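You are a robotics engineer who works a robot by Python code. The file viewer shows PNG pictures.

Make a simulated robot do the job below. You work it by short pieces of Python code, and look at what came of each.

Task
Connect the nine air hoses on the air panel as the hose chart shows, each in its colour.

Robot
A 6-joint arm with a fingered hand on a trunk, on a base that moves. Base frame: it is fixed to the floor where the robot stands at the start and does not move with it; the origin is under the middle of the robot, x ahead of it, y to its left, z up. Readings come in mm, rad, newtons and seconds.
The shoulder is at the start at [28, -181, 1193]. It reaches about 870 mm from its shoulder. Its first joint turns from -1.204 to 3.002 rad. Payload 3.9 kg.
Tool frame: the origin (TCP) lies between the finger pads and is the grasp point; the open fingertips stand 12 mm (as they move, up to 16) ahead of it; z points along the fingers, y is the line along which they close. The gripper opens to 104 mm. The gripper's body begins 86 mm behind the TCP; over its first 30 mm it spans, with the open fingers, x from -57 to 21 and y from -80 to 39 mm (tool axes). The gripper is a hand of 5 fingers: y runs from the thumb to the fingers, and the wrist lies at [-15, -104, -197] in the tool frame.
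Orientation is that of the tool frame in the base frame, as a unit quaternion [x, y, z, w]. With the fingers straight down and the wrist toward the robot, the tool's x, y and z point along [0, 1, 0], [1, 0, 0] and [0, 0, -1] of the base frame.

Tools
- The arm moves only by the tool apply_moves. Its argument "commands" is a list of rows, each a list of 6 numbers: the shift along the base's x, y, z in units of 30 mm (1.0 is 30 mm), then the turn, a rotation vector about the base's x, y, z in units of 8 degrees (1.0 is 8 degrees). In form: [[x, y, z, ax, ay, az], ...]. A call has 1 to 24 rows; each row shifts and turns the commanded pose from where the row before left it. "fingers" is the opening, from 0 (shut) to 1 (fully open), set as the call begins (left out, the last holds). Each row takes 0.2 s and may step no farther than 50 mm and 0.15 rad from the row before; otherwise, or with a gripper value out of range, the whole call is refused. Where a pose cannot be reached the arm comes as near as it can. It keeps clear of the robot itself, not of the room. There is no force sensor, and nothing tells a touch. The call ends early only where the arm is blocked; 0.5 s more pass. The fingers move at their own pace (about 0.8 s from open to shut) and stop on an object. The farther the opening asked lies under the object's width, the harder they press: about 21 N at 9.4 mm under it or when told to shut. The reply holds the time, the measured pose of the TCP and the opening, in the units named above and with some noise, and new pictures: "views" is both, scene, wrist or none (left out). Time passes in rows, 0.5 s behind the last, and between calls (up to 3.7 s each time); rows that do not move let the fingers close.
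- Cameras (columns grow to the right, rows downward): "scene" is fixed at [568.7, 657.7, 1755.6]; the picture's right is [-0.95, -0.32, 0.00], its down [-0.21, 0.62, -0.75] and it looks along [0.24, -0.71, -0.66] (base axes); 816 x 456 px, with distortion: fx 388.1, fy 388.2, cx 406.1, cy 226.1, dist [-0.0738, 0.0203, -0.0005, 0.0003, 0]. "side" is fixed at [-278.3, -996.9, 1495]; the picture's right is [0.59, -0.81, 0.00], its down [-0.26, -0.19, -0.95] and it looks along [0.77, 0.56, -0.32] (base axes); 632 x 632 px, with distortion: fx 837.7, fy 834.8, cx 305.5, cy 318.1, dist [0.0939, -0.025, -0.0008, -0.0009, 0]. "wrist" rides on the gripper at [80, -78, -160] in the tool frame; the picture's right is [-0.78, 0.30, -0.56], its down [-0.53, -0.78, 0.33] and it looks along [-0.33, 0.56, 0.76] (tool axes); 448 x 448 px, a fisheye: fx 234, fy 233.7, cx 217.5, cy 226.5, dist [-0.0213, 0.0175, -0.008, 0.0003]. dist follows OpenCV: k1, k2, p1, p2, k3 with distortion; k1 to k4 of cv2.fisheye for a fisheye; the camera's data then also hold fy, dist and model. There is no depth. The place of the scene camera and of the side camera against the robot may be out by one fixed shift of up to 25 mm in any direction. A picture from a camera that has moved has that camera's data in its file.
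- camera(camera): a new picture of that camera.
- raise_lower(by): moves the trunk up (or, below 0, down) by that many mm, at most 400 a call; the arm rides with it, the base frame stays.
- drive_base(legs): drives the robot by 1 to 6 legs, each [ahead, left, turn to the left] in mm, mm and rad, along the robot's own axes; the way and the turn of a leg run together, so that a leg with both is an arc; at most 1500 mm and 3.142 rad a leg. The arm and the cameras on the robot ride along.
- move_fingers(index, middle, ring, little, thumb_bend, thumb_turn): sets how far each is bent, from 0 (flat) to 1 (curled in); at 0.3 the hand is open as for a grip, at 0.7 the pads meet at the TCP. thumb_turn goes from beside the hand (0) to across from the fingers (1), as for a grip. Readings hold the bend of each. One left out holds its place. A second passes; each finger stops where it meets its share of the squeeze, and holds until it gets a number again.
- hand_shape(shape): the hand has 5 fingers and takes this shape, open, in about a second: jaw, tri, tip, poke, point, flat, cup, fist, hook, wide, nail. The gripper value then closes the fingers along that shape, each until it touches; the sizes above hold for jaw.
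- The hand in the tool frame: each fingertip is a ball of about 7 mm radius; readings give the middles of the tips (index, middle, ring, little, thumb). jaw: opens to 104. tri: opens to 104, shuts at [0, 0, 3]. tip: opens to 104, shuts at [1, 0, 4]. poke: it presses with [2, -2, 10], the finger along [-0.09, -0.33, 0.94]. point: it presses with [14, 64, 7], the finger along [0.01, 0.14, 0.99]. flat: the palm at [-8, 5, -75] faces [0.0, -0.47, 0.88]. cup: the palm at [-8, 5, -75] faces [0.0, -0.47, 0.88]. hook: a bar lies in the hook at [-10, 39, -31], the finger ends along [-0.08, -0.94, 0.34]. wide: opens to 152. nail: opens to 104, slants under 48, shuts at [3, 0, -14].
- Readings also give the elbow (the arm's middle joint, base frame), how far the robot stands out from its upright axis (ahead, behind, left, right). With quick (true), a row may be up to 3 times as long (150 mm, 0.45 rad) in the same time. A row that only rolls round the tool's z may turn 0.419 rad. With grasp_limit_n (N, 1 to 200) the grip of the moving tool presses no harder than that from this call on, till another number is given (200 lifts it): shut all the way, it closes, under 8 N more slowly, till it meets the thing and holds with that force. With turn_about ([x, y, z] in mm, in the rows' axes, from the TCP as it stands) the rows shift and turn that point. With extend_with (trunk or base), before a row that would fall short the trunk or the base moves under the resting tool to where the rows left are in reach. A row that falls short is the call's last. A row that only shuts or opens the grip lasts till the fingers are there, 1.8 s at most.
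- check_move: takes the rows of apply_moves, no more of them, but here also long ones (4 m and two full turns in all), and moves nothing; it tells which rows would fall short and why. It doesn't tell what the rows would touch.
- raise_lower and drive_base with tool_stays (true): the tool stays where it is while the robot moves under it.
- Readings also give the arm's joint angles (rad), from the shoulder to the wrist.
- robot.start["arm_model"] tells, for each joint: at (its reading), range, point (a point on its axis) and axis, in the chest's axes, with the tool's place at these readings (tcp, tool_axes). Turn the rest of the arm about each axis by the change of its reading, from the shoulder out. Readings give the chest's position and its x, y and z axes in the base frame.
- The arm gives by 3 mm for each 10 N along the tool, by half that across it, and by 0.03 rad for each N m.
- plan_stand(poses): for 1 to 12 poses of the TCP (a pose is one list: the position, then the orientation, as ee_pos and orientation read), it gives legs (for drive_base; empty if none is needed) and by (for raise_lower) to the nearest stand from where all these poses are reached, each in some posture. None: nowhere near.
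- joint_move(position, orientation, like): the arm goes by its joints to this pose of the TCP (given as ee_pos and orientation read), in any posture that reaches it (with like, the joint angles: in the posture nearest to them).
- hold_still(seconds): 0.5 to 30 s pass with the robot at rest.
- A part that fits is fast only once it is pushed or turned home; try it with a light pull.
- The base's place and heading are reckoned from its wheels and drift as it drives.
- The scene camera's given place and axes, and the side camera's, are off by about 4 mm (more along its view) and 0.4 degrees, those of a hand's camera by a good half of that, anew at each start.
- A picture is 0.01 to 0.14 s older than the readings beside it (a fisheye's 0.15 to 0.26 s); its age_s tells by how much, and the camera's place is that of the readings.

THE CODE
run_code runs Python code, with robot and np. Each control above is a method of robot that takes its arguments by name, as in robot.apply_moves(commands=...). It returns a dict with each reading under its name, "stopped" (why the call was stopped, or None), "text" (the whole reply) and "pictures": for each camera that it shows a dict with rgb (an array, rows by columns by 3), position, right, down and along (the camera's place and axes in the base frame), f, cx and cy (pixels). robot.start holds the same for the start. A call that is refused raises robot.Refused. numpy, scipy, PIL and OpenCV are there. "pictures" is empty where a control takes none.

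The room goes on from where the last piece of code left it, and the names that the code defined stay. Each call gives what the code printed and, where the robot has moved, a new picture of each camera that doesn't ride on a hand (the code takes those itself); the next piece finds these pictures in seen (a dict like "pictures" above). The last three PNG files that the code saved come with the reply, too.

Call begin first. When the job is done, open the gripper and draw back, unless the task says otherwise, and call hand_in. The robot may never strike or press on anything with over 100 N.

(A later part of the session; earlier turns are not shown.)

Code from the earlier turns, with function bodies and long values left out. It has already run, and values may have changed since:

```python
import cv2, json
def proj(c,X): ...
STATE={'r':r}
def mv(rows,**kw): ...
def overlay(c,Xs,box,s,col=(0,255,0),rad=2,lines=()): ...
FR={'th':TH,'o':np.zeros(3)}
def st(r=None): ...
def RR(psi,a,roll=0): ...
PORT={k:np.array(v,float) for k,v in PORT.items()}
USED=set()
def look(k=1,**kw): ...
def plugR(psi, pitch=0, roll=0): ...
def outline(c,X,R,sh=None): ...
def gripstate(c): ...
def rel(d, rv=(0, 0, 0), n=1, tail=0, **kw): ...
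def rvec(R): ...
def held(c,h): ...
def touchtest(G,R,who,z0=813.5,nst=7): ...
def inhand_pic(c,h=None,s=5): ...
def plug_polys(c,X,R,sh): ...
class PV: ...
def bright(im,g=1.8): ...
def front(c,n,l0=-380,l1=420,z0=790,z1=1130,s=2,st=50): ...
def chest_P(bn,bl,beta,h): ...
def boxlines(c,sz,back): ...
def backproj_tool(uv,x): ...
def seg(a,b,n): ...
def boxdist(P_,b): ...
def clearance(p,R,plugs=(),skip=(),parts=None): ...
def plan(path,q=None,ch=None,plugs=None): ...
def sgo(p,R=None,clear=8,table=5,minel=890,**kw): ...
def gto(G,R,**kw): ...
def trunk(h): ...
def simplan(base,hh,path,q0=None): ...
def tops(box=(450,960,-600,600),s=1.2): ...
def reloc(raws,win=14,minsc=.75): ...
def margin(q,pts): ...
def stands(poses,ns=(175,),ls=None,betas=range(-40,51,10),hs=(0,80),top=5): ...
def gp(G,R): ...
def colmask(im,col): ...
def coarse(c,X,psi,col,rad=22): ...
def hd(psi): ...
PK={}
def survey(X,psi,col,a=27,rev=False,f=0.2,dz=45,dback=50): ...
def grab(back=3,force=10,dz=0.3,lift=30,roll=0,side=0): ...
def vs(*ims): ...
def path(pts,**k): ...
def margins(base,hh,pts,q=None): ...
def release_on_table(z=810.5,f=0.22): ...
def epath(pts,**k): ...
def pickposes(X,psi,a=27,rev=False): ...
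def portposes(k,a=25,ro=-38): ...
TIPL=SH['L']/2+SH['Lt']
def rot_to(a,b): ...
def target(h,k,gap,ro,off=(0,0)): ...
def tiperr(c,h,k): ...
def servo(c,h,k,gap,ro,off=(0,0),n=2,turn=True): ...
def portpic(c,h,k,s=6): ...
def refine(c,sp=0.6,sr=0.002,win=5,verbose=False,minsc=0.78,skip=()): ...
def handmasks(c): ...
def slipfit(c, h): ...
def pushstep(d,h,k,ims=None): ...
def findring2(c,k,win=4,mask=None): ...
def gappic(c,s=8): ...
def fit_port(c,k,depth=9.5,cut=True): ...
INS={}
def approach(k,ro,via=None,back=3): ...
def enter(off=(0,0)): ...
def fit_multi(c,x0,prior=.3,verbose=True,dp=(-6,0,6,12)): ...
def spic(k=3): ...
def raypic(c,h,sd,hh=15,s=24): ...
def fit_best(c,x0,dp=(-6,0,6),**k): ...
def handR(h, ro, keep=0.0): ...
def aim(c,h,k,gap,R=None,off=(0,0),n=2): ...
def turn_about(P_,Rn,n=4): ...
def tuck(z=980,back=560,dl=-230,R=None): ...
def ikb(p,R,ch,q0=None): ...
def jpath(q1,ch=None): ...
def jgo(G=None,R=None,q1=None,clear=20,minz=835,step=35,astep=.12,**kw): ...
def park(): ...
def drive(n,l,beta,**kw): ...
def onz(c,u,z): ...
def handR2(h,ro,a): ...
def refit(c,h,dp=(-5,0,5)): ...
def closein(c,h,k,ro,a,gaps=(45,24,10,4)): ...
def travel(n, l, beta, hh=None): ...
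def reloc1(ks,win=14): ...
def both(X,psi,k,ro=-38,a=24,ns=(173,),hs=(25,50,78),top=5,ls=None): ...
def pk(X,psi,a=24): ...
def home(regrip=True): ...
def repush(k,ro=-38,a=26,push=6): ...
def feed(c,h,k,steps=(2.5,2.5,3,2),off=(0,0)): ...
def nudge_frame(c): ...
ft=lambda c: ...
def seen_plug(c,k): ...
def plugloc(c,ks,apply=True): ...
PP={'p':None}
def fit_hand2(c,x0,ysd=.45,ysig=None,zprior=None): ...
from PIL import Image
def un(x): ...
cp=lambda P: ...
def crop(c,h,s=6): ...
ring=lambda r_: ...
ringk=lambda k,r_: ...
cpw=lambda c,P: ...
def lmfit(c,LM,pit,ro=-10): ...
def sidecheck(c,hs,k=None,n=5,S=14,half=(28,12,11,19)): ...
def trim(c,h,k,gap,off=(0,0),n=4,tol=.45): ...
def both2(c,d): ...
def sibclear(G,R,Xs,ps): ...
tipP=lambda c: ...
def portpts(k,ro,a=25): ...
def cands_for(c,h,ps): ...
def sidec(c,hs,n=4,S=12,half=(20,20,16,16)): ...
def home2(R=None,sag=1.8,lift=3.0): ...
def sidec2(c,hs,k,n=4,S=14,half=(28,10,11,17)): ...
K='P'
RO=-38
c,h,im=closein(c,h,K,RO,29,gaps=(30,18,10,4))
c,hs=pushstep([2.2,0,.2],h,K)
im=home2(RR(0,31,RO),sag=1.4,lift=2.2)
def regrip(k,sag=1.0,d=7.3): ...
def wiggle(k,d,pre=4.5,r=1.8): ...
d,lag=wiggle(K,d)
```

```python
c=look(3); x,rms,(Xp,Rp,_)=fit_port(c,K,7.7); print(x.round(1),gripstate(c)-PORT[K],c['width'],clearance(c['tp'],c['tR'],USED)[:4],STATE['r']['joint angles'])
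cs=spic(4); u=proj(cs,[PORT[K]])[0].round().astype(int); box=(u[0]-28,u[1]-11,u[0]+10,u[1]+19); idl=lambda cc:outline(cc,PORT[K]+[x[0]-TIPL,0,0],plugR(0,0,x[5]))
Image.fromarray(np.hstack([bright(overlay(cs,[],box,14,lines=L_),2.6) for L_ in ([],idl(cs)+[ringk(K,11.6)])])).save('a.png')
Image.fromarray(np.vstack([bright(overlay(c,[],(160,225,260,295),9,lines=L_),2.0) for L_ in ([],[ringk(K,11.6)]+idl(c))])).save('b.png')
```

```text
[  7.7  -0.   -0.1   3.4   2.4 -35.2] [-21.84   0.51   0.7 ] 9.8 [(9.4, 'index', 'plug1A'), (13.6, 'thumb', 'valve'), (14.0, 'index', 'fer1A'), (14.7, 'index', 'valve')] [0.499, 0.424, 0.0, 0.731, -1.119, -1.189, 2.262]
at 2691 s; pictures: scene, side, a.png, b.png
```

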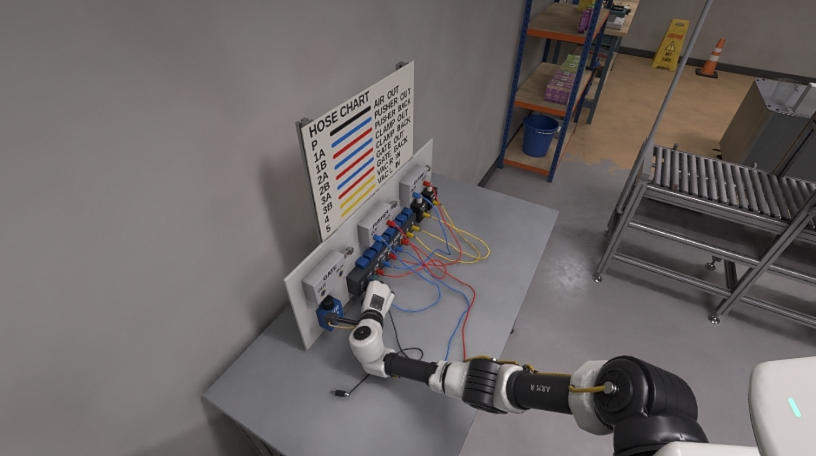

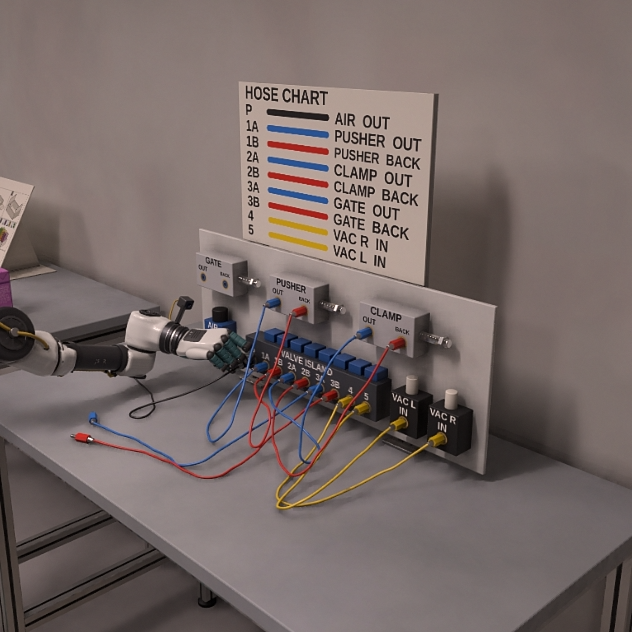

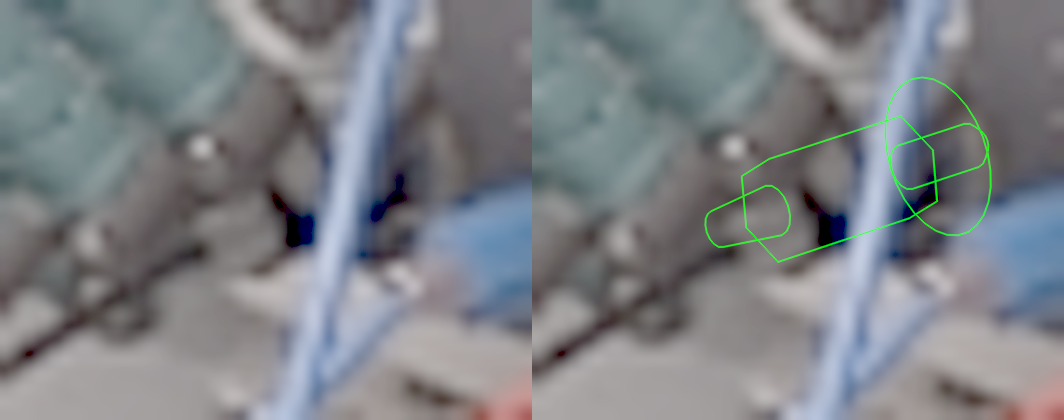

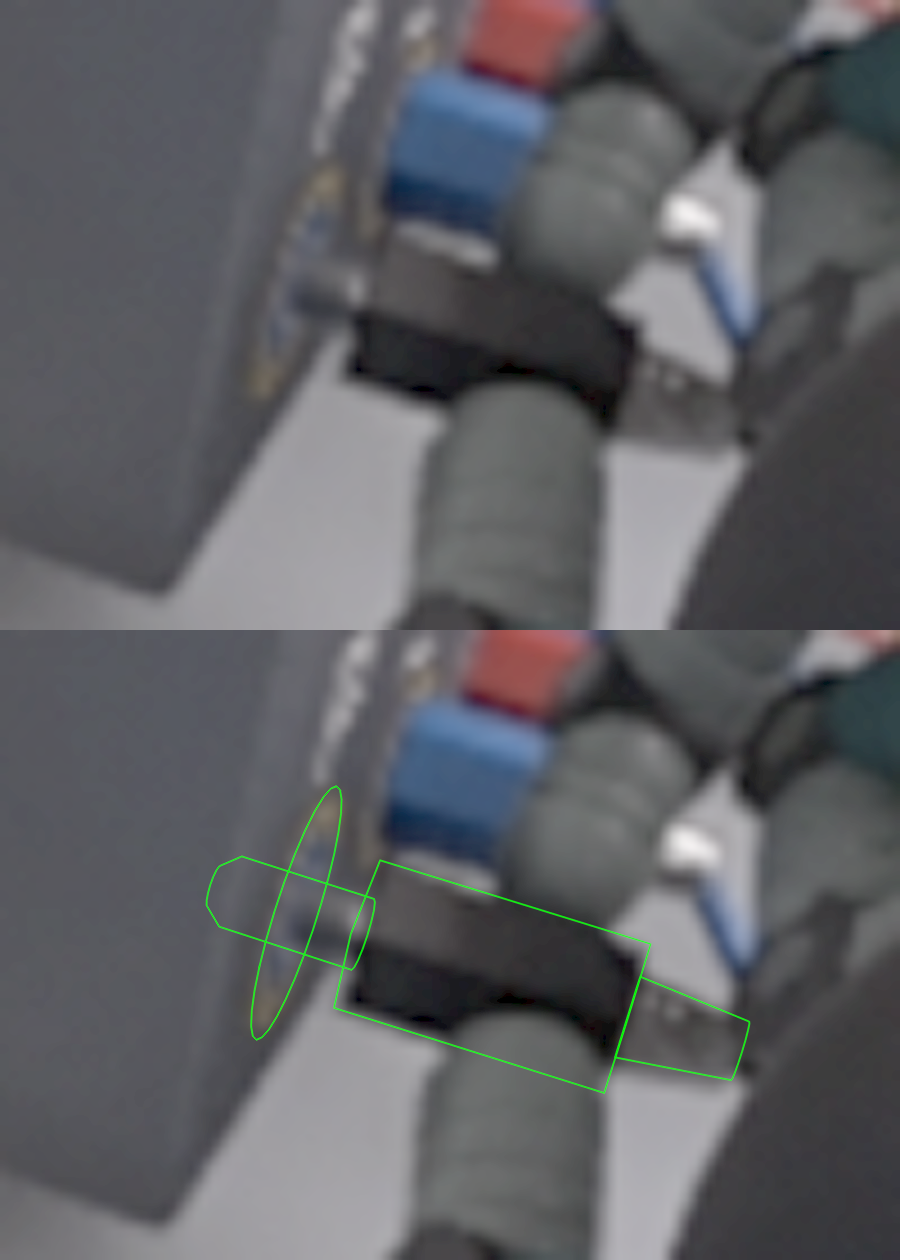

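```python
def sideview(k,d,n=2,g=2.6):
    cs=spic(n); u=proj(cs,[PORT[k]])[0].round().astype(int); box=(u[0]-28,u[1]-11,u[0]+10,u[1]+19)
    return np.hstack([bright(overlay(cs,[],box,14,lines=L_),g) for L_ in ([],outline(cs,PORT[k]+[d-TIPL,0,0],plugR(0,0,20))+[ringk(k,11.6)])])
rel([-2,2.2,1.6],n=2); c=look(1); x,rms,(Xp,Rp,_)=fit_port(c,K,7.7); print(x.round(1),gripstate(c)-PORT[K],c['width']); i1=sideview(K,x[0])
rel([2.5,0,0],n=2); c=look(1); x,rms,(Xp,Rp,_)=fit_port(c,K,8); print(x.round(1),gripstate(c)-PORT[K],c['width']); i2=sideview(K,x[0])
Image.fromarray(np.vstack([i1,i2])).save('a.png')
```

```text
[ 7.8  0.1 -0.3  1.2  2.1 26.2] [-21.99   1.17   0.62] 9.4
[ 8.  -0.1 -0.3  1.2  1.8 26.2] [-21.64   1.23   0.88] 9.5
at 2694 s; pictures: scene, side, a.png
```

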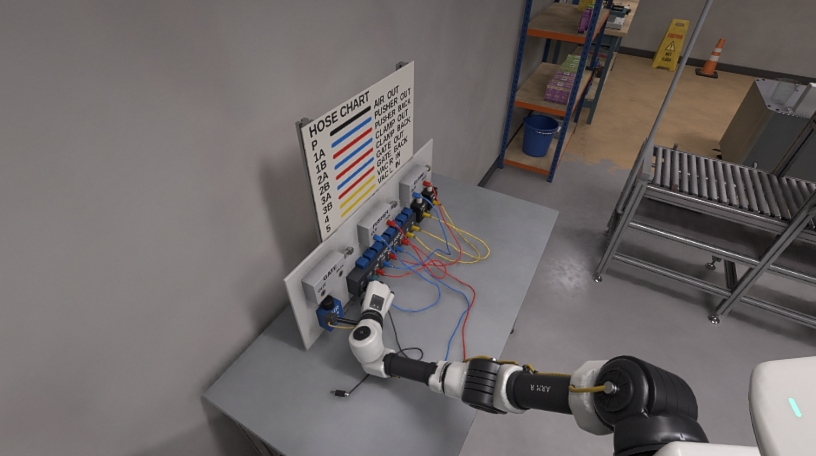

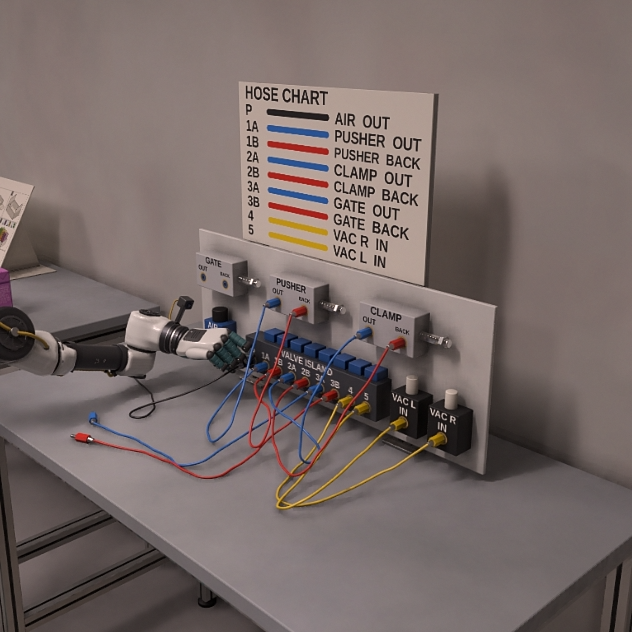

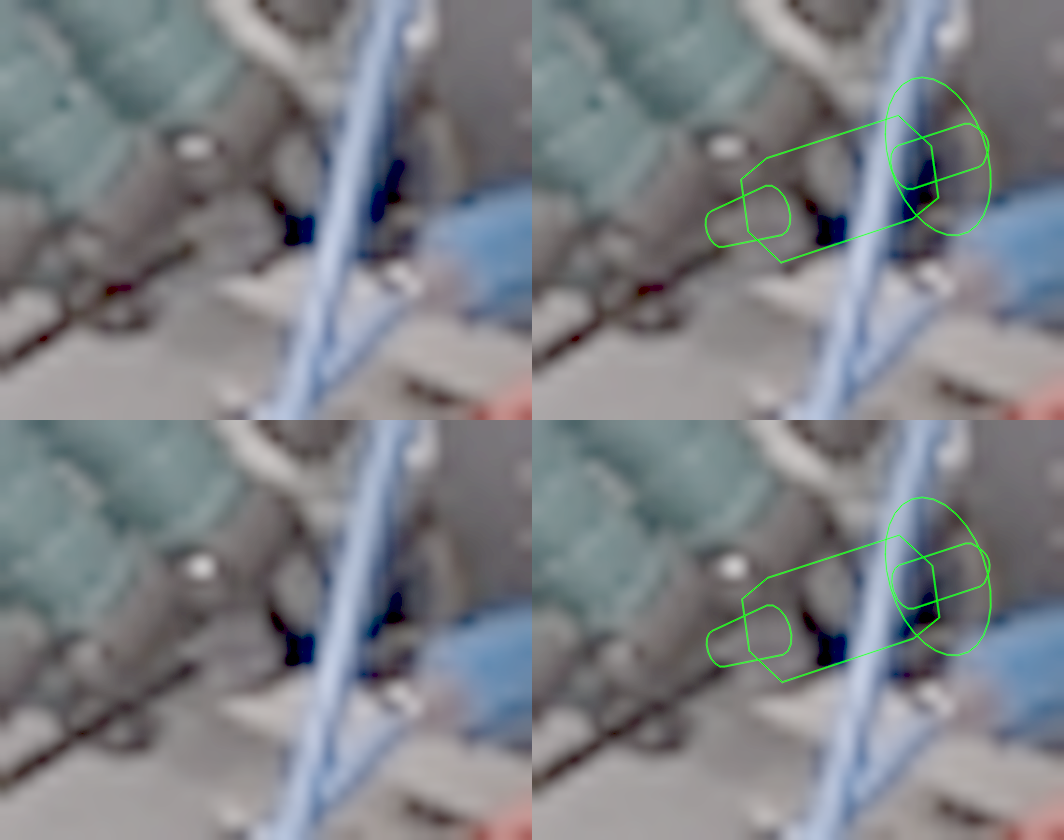

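```python
rel([-4.5,0,0],n=2); c=look(1); print(gripstate(c)-PORT[K],fit_port(c,K,7.7)[0].round(1))
rel([0,1.0,2.0],n=2); c=look(1); x,rms,(Xp,Rp,_)=fit_port(c,K,7.7); print(x.round(1),gripstate(c)-PORT[K],c['width']); i1=sideview(K,x[0])
rel([4,0,0],n=2); c=look(1); x,rms,(Xp,Rp,_)=fit_port(c,K,8); print(x.round(1),gripstate(c)-PORT[K],c['width']); i2=sideview(K,x[0])
Image.fromarray(np.vstack([i1,i2])).save('a.png')
```

```text
[-21.07   1.58   0.83] [ 8.5  0.  -0.2  0.   1.9 26.2]
[ 8.4  0.   0.1 -0.5  0.8 25.7] [-21.42   2.51   2.15] 9.1
[ 9.1  0.   0.1 -0.6 -0.5 24.2] [-21.12   2.32   2.33] 9.2
at 2699 s; pictures: scene, side, a.png
```

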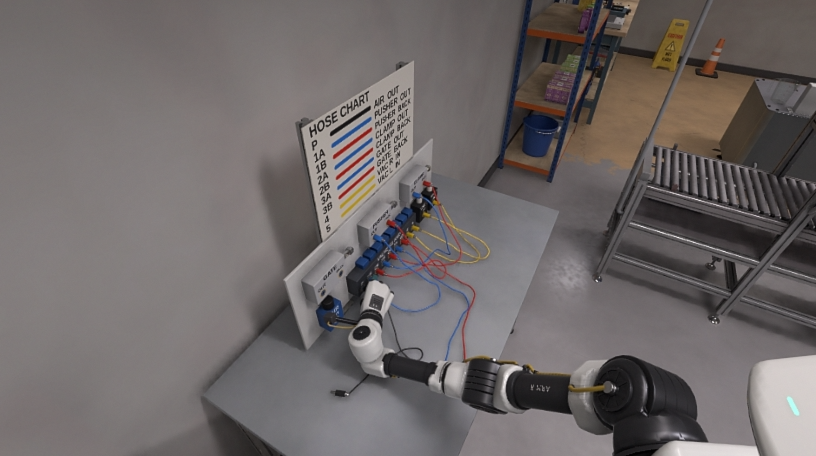

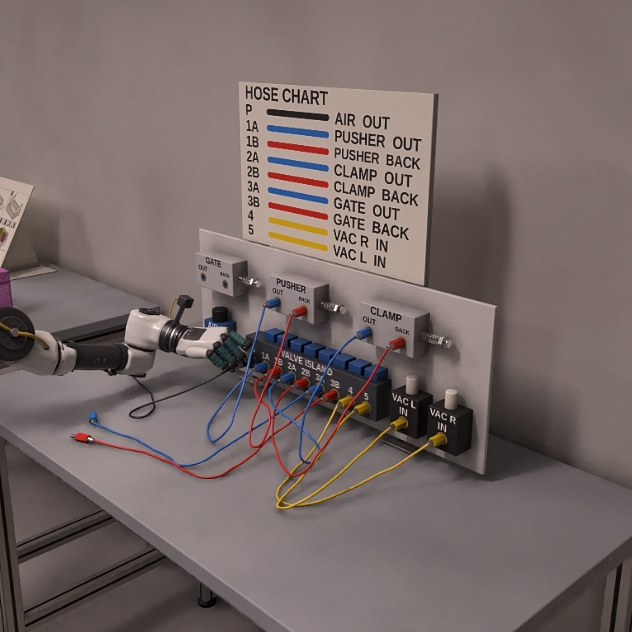

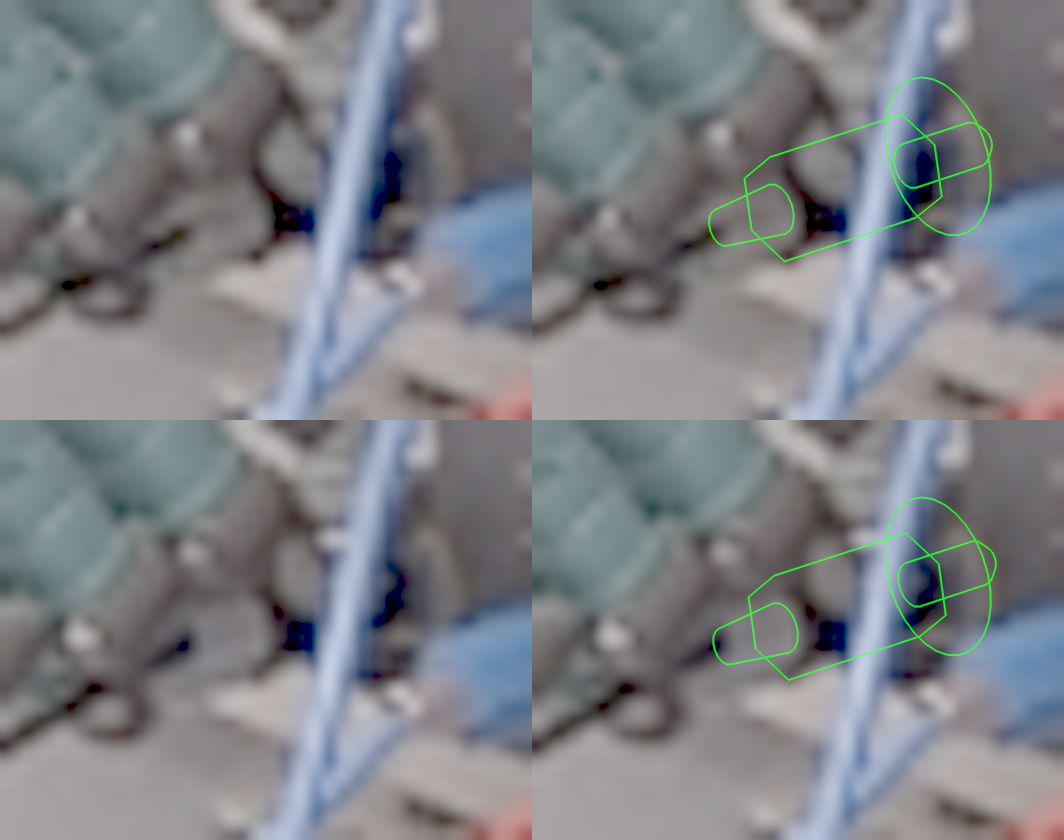

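```python
rel([-1,-.3,-.3],n=1); INS.update(k=K,d=9.1); INS['in']=True
im=home(regrip=False); Image.fromarray(im).save('a.png'); FR['o'][2]=0
```

```text
depth 10.2 grip [-4.9  0.9  1.6] lag 2.7 w 9.3
 depth 13.2 grip [-4.6  1.6  2.6] lag 1.4 w 9.3
 depth 14.1 grip [-4.6  1.9  2.9] lag 4.3 w 9.4
 after light pull 13.7
P FINAL [13.74  0.01  0.05 -0.05  1.28] 4.7 rings 2
at 2714 s; pictures: scene, side, a.png
```

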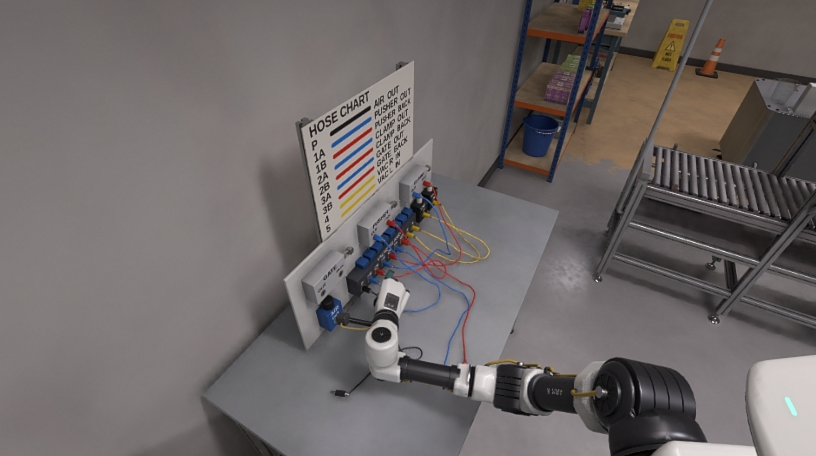

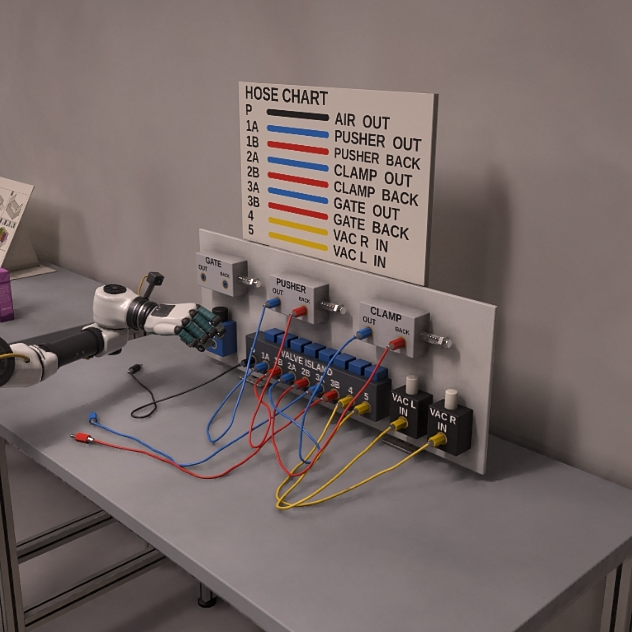

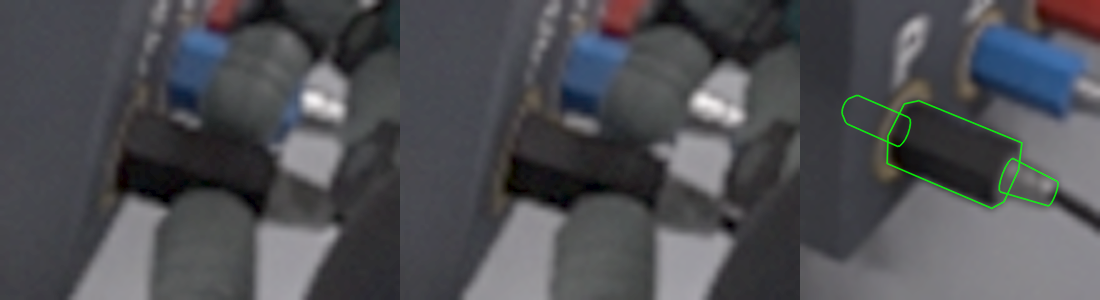

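```python
def home3(R=None,sag=1.5,lift=(1.8,3.2)):
    k=INS['k']; d=INS['d']; assert INS['in']
    rel([-1.2,0,0]); mv([[0]*6]*2,fingers=0.19); c=look(1); R=c['tR'] if R is None else R
    x,rms,(Xp,Rp,_)=fit_port(c,k,d); Gt=(c['tips'][0]+c['tips'][4])/2; T=Xp*[1,0,0]+PORT[k]*[0,1,1]+[-5.5,-.3,-sag]
    rel(T-R@Gt-c['tp'],rvec(R@c['tR'].T),n=3); d=regrip(k,sag,x[0])
    rel([0,*lift],n=2); c=look(1); x=fit_port(c,k,d)[0]; print(' lifted',x.round(1),(gripstate(c)-PORT[k]).round(1)); i1=sideview(k,x[0],n=1)
    t0_=c['rp'][0]; rel([4,0,0],n=2); c=look(1); x=fit_port(c,k,d+1)[0]; print(' pushed',x.round(1),(gripstate(c)-PORT[k]).round(1),'lag',round(4-c['rp'][0]+t0_,1)); i2=sideview(k,x[0],n=1)
    Image.fromarray(np.vstack([i1,i2])).save('b.png'); INS['d']=x[0]
    if x[0]<8.2: print('not sliding'); return None
    rel([-1,0,0]); im=home(regrip=False); FR['o'][2]=0; Image.fromarray(im).save('a.png'); return im
Image.fromarray(tops((560,920,100,620),1.5)).save('a.png')
P_=[gp(G,R) for G,R in pk((790,440),20,26)[1:]+portpts('AIR',-30,27)]
print(stands(P_,ns=(170,),ls=np.arange(620,801,30),betas=range(10,31,5),hs=(30,50,78),top=5))
```

```text
[(np.float64(1.89), 170, 680, 30, 50, [0.4, 0.5, 0.9, -0.8, -1.3, 2.1]), (np.float64(1.7), 170, 650, 30, 50, [0.4, 0.5, 0.9, -0.8, -1.4, 2.1]), (np.float64(1.59), 170, 680, 30, 30, [0.4, 0.6, 1.0, -0.7, -1.4, 2.1]), (np.float64(1.59), 170, 680, 25, 50, [0.5, 0.4, 0.8, -0.9, -1.2, 2.1]), (np.float64(1.52), 170, 710, 25, 50, [0.5, 0.5, 0.8, -0.9, -1.2, 2.1])]
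at 2714 s; pictures: a.png
```

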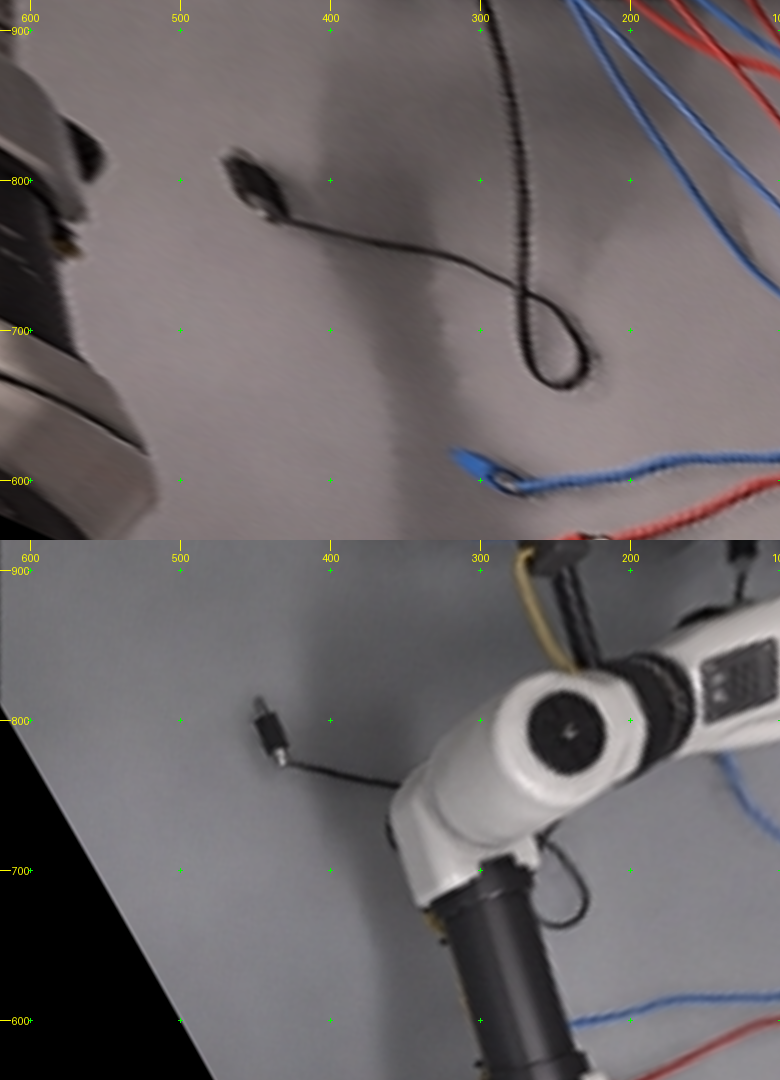

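```python
gto((785,215,940),RR(5,27,-15),fingers=0.2); drive(168,695,24); st()
gto((750,425,905),RR(20,26)); reloc1(['AIR'])
TILT=26.; im=survey((792,443),22,'black',a=26); Image.fromarray(im).save('a.png')
```

```text
base [167.5 697.3  24.6]
tcp [791.69 360.83 924.9 ] w 21.1 q [ 0.16  0.56  1.68 -0.45 -1.62  1.89] elbow [391.57 406.35 971.7 ] trunk -349.0
AIR False (array([185.87, 140.55]), 0.73573899269104, array([895.  , 299.91, 874.55])) [185.6  140.54]
shift [0.27 0.26] [0. 0.]
plug [789.68 440.89 806.9 ] 21.8 score 0.99 rms [4.5] | free [790.4  440.33 804.63] 22.3 [1.58 0.89] rings 1
at 2721 s; pictures: scene, side, a.png
```

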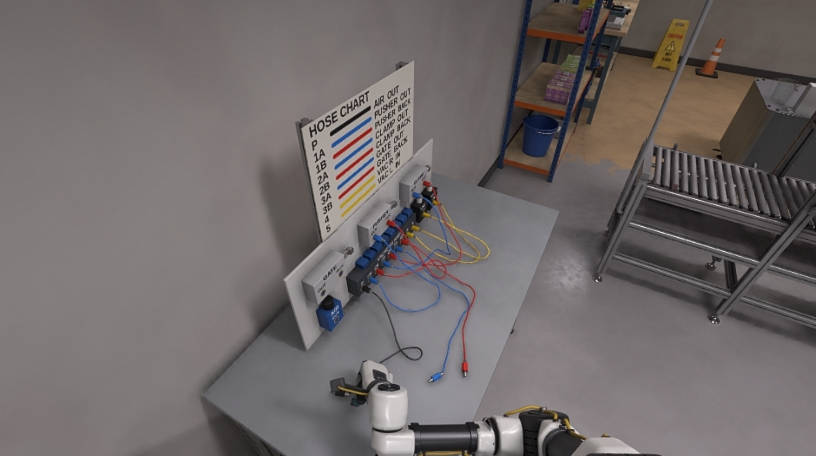

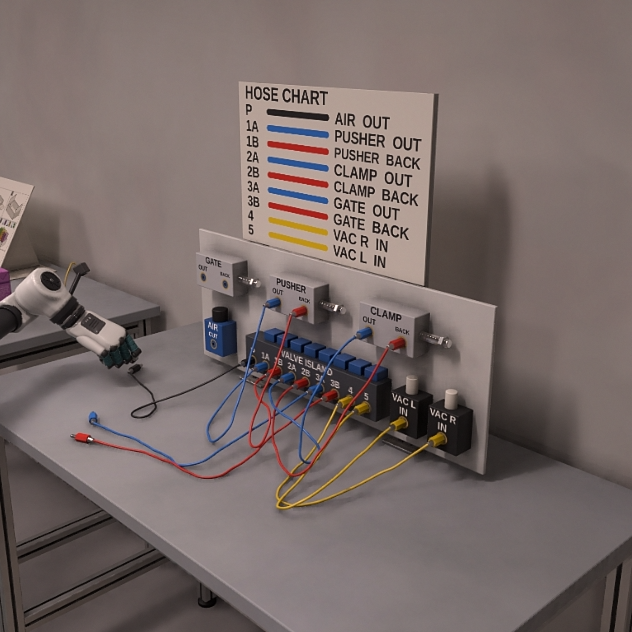

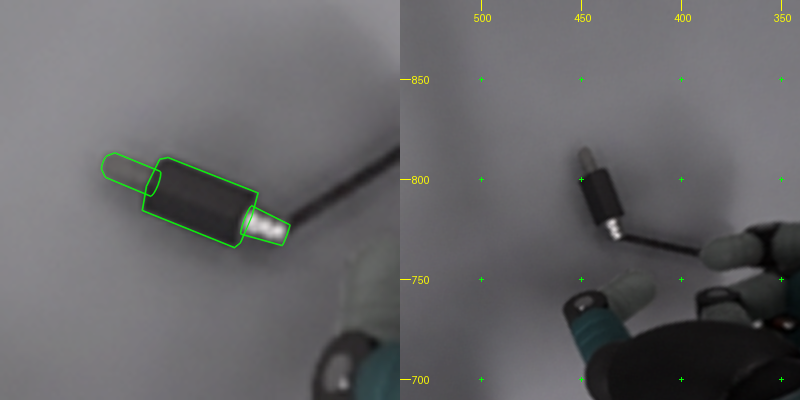

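```python
K='AIR'; RO=-36
im=grab(back=6,force=10,dz=0); PP['p']=(0,2); h=refit(PK['c2'],dict(x=[6,0,-2,0,0,0])); h0=h
pts=[((805,380,875),RR(10,26,-15)),((812,302,883),RR(0,27,RO))]; print(plan([gp(G,R) for G,R in pts])); assert path(pts,step=12)
reloc1(['AIR']); c=look(2); h=refit(c,h); print(*tiperr(c,h,K),c['width'],len(c['ob']))
try: plugloc(c,['P','1A'],apply=False)
except Exception as e: print(e)
aim(c,h,K,22,handR2(h,RO,27),n=3); c=look(3); print(len(c['ob']),c['tp']-c['rp']); nudge_frame(c); cd=cands_for(c,h,(-5,0,5))
Image.fromarray(sidec2(c,cd,K,S=12,half=(38,8,9,23))).save('a.png'); Image.fromarray(np.hstack([crop(PK['c2'],h0),crop(c,cd[1])])).save('b.png')
```

```text
tips before [[ -5.93 -19.54   0.05]
 [ -6.19  18.15   2.45]] after [ -4.78 -13.52   0.88  -5.96  13.36   2.74] w 10.8
width 10.4
fit [ 5.4  0.  -4.2  3.3  0.  -5.5] [3.33, 3.33, 3.33] tip spread [0.  0.1 0. ]
{'q': array([ 0.26,  0.48,  0.  ,  1.14, -0.89, -1.39,  2.08]), 'elbow': 947, 'clear': (74.1, 'thumb', 'air'), 'table': 36.3, 'q2': 0.46}
AIR True (array([126.51, 235.18]), 0.8401398658752441, array([-0.76, -0.38])) [127.27 235.56]
shift [-0.84  0.11] [0. 0.]
fit [ 5.4 -0.1 -3.   0.7 -0.3 -5.2] [5.68, 5.7, 5.84] tip spread [0.  0.4 0.3]
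[-50.53   2.13   4.26] [1.11 0.07] 10.4 3
  1A [ 0.1  0.7 66. ] 8.5
 plugloc extra [ 0.   -0.01 -0.  ] total [-0.07  0.09  0.11] maxres 1.5
3 [-0.31 -0.22 -0.64]
[ 5.1  0.1 -2.5 -1.  -5.  -5.4] 5.93 [-22.96  -1.99  -0.47] [-3.87 -2.31]
[ 5.4  0.1 -2.6  1.1 -0.  -5.4] 5.67 [-22.64  -0.03   0.74] [0.69 0.54]
[ 5.5  0.1 -2.6  3.1  5.  -4.7] 5.6 [-22.7    2.08   2.01] [5.26 3.39]
at 2740 s; pictures: scene, side, a.png, b.png
```

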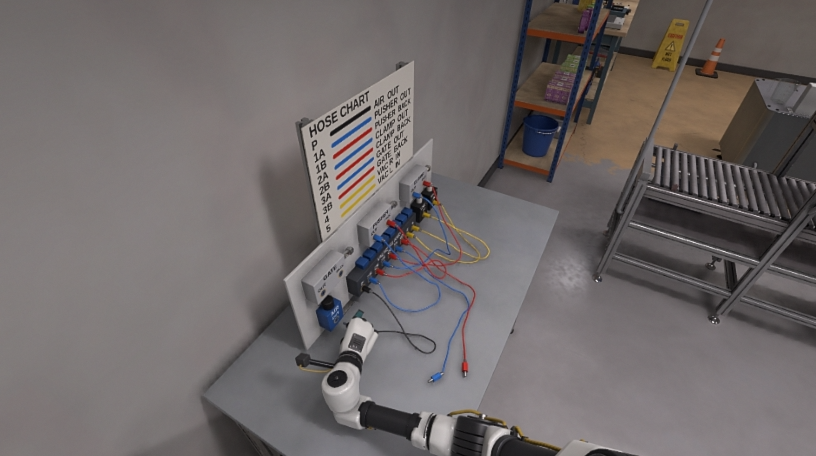

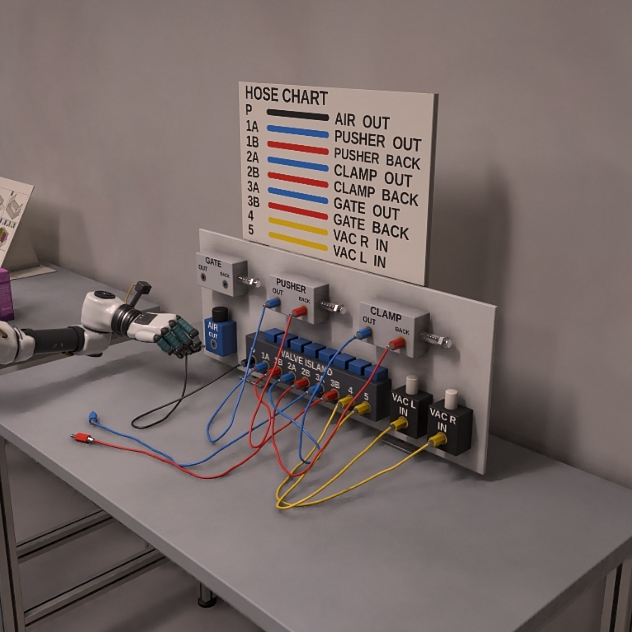

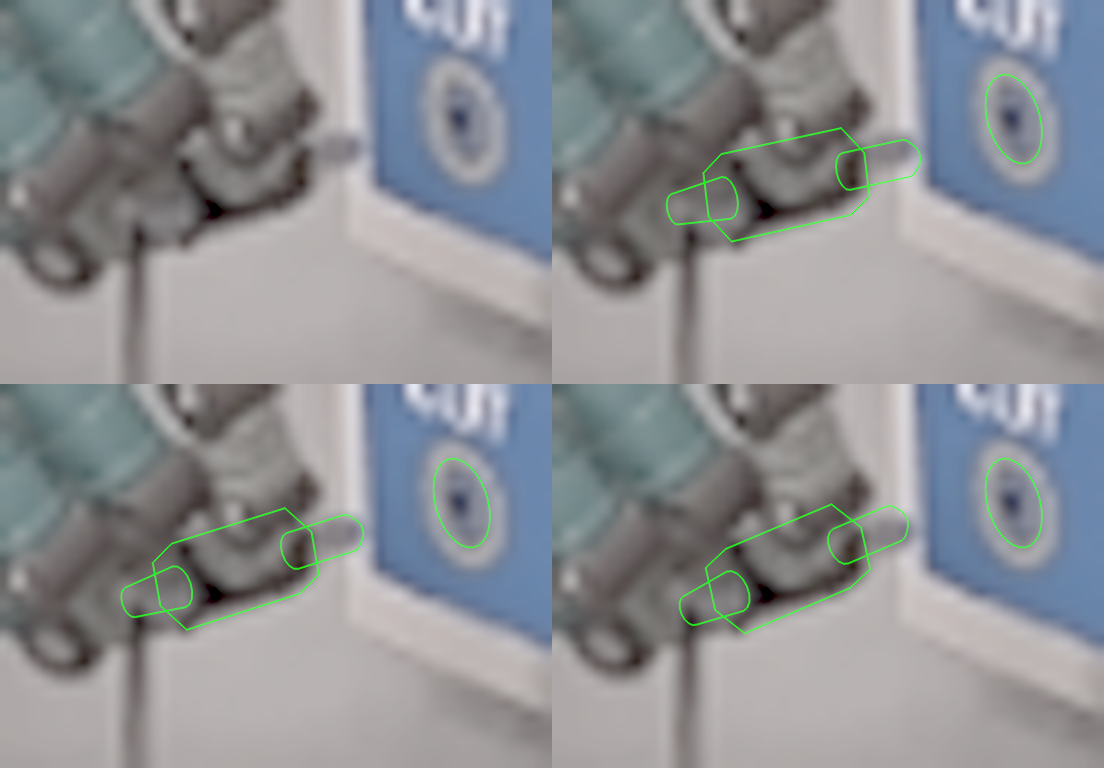

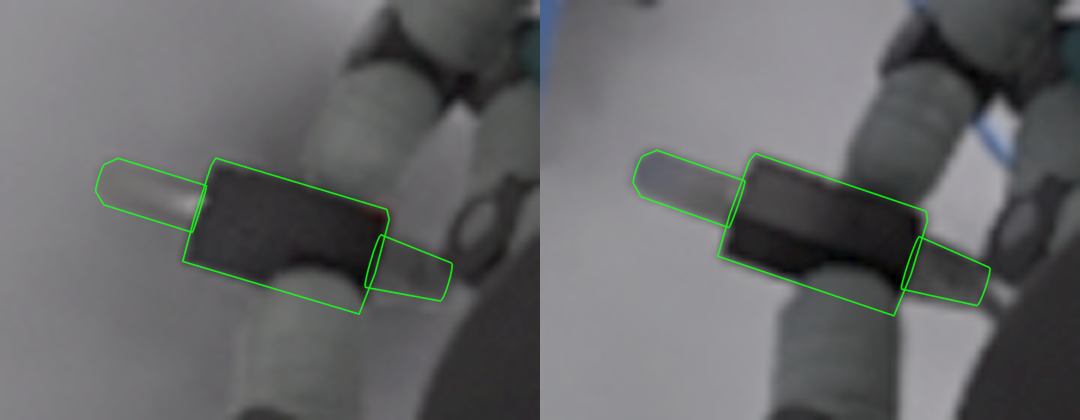

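```python
PP['p']=(0.6,1.0); h=cd[1]
c,h,im=closein(c,h,K,RO,27,gaps=(14,9,4)); Image.fromarray(im).save('b.png'); PP['p']=None
c,hs,im=feed(c,h,K,off=(0,0),steps=(2.5,2.5,2.5,2.5)); Image.fromarray(im).save('a.png')
print(clearance(*gp(PORT[K]+[13.5-TIPL+1,0,0],RR(0,30,RO)),USED)[:5])
```

```text
clear at home [(9.3, 'thumb', 'air'), (10.8, 'index', 'air')] plug axis [1.   0.01 0.01]
fit [ 5.4  0.1 -2.8  1.6  0.7 -5.4] [5.79, 5.94, 5.94] tip spread [0.  0.5 0.4]
14 err [-14.87  -0.33  -0.15] [1.45 1.06] rings 3 w 10.4
fit [ 5.5 -0.  -3.   1.6  0.7 -5.6] [5.63, 5.71, 5.77] tip spread [0.  0.6 0.1]
9 err [-9.42  0.19  0.12] [1.5  1.03] rings 3 w 10.4
fit [ 5.4  0.1 -2.9  1.5  0.6 -6.5] [6.69] tip spread [0.]
4 err [-4.1  -0.28  0.82] [1.38 1.03] rings 3 w 10.4
cmd [ 3.3  0.2 -0.7] rigid tip [-0.14  0.84  0.55] | seen tip [-0.27  0.14  0.08] ang [0.23 0.19] slip [-0.1 -0.1 -0.2 -0.5 -1.3  0.4] w 10.4 rings 2
cmd [2.5 0.  0. ] rigid tip [2.55 1.05 0.14] | seen tip [1.92 0.25 0.11] ang [-0.77  1.89] slip [-0.6  0.4 -0.2 -2.3 -0.7 -8.5] w 10.1 rings 2
cmd [2.5 0.  0. ] rigid tip [ 4.12  1.12 -0.19] | seen tip [ 3.3   1.29 -0.12] ang [1.5  2.21] slip [-0.8  0.3 -0.2 -0.6  0.9 -6.8] w 9.1 rings 2
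cmd [ 2.5 -0.4  0.7] rigid tip [5.71 0.42 0.29] | seen tip [ 4.25 -0.34 -0.34] ang [-0.27  0.7 ] slip [-1.5  0.2 -0.4 -1.2 -1.3 -7. ] w 8.9 rings 2
cmd [2.5 0.1 0.4] rigid tip [8.75 0.25 0.2 ] | seen tip [ 7.37 -0.5  -0.7 ] ang [0.42 0.57] slip [-1.4  0.2 -0.7 -0.6 -1.1 -6.9] w 8.8 rings 1
in True 7.371483046168464
[(2.3, 'thumb', 'air'), (3.3, 'index', 'air'), (20.8, 'index', 'knob'), (24.4, 'curled', 'air'), (36.0, 'curled', 'knob')]
at 2752 s; pictures: scene, side, b.png
```

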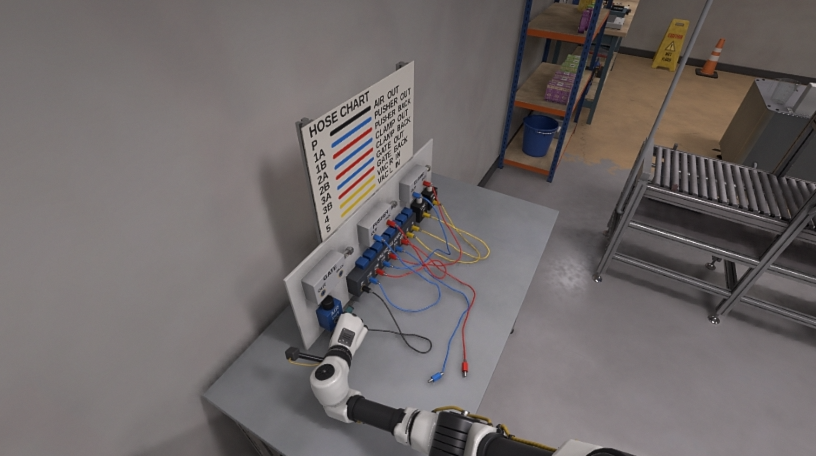

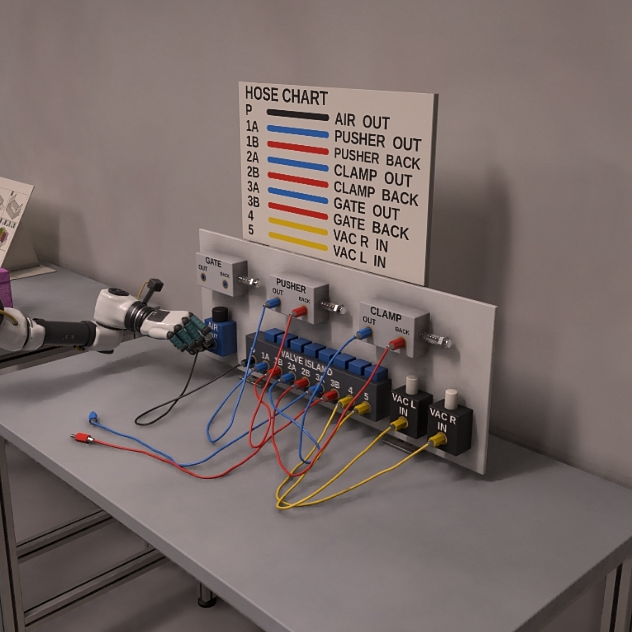

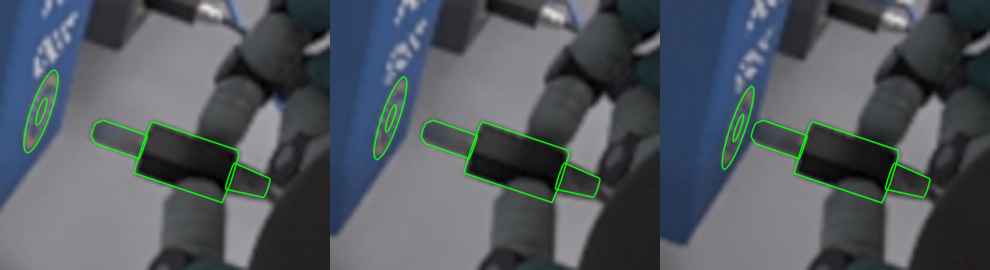

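```python
def panelshift():
    now=spic(2)['rgb']; ref=robot.start['pictures']['side']['rgb']; g=lambda im,b:cv2.cvtColor(im[b[1]:b[3],b[0]:b[2]],cv2.COLOR_RGB2GRAY).astype(np.float32)
    for nm,b in (('chart',(245,85,435,250)),('clamp',(362,298,460,330)),('vacR',(425,385,500,425)),('gate',(196,240,265,290)),('table edge',(560,470,632,520))):
        a,b_=g(ref,b),g(now,b); W=np.eye(2,3,dtype=np.float32)
        try: cc,W=cv2.findTransformECC(a,b_,W,cv2.MOTION_TRANSLATION); print(nm,W[:,2].round(2),round(cc,2),end=' | ')
        except Exception as e: print(nm,'fail',end=' | ')
panelshift()
```

```text
chart [0.23 0.08] 0.98 | clamp [0.18 0.25] 0.97 | vacR [0.32 0.31] 0.99 | gate [0.13 0.11] 0.99 | table edge [0.59 0.83] 0.97 |
at 2752 s; pictures: scene, side
```

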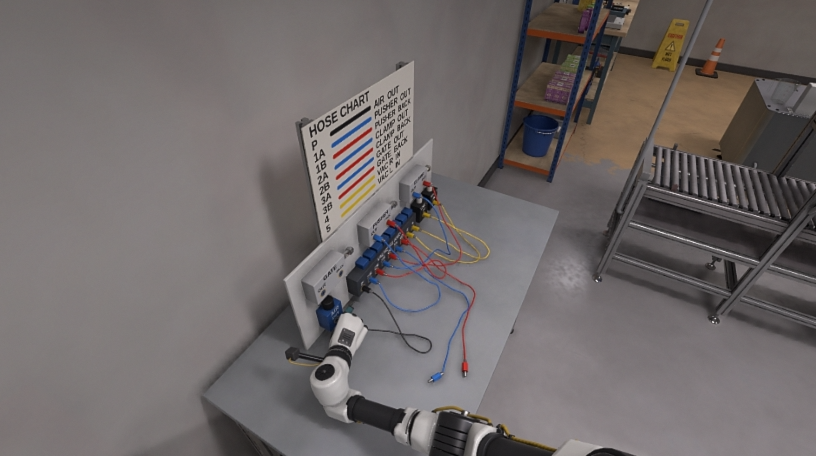

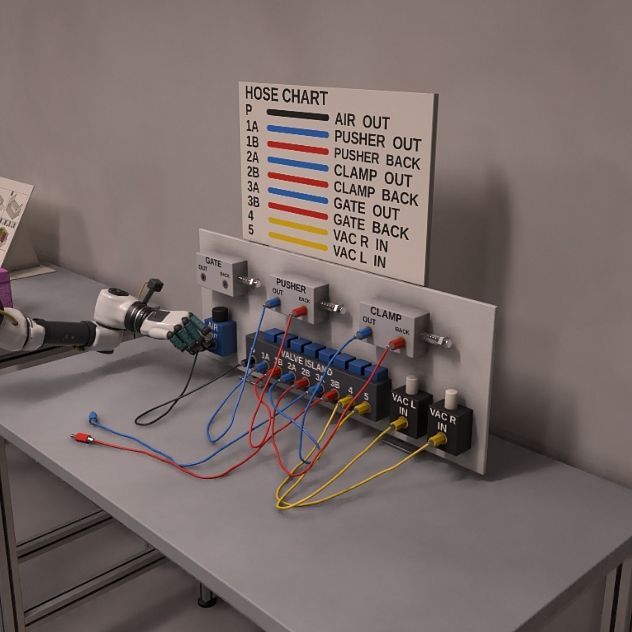

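```python
im=home3(RR(0,30,RO))
```

```text
regrip depth 7.8 [-0.1 -0.2  1.6  3.3] err [ 0.6  1.3 -1.3] rings 2
 regrip depth 7.5 [-0.1 -0.1  0.8  4.8] err [-0.2 -0.7 -0.5] rings 2
 lifted [ 7.2  0.1 -0.  -0.6 -0.3  8.5] [-23.7   1.7   1.1]
 pushed [ 8.6 -0.   0.  -0.1  0.2  6.6] [-21.5   1.6   0.9] lag 1.3
 depth 9.1 grip [-4.2  0.9  0.6] lag 2.4 w 9.4
 depth 10.0 grip [-4.2  0.1  0.6] lag 4.7 w 9.4
 depth 13.8 grip [-4.1  0.6  1.1] lag 4.0 w 9.2
 depth 13.7 grip [-3.6  0.2  0.5] lag 6.6 w 9.4
 after light pull 13.7
AIR FINAL [13.71 -0.09  0.15 -0.77  1.39] 5.5 rings 2
at 2779 s; pictures: scene, side, b.png, a.png
```

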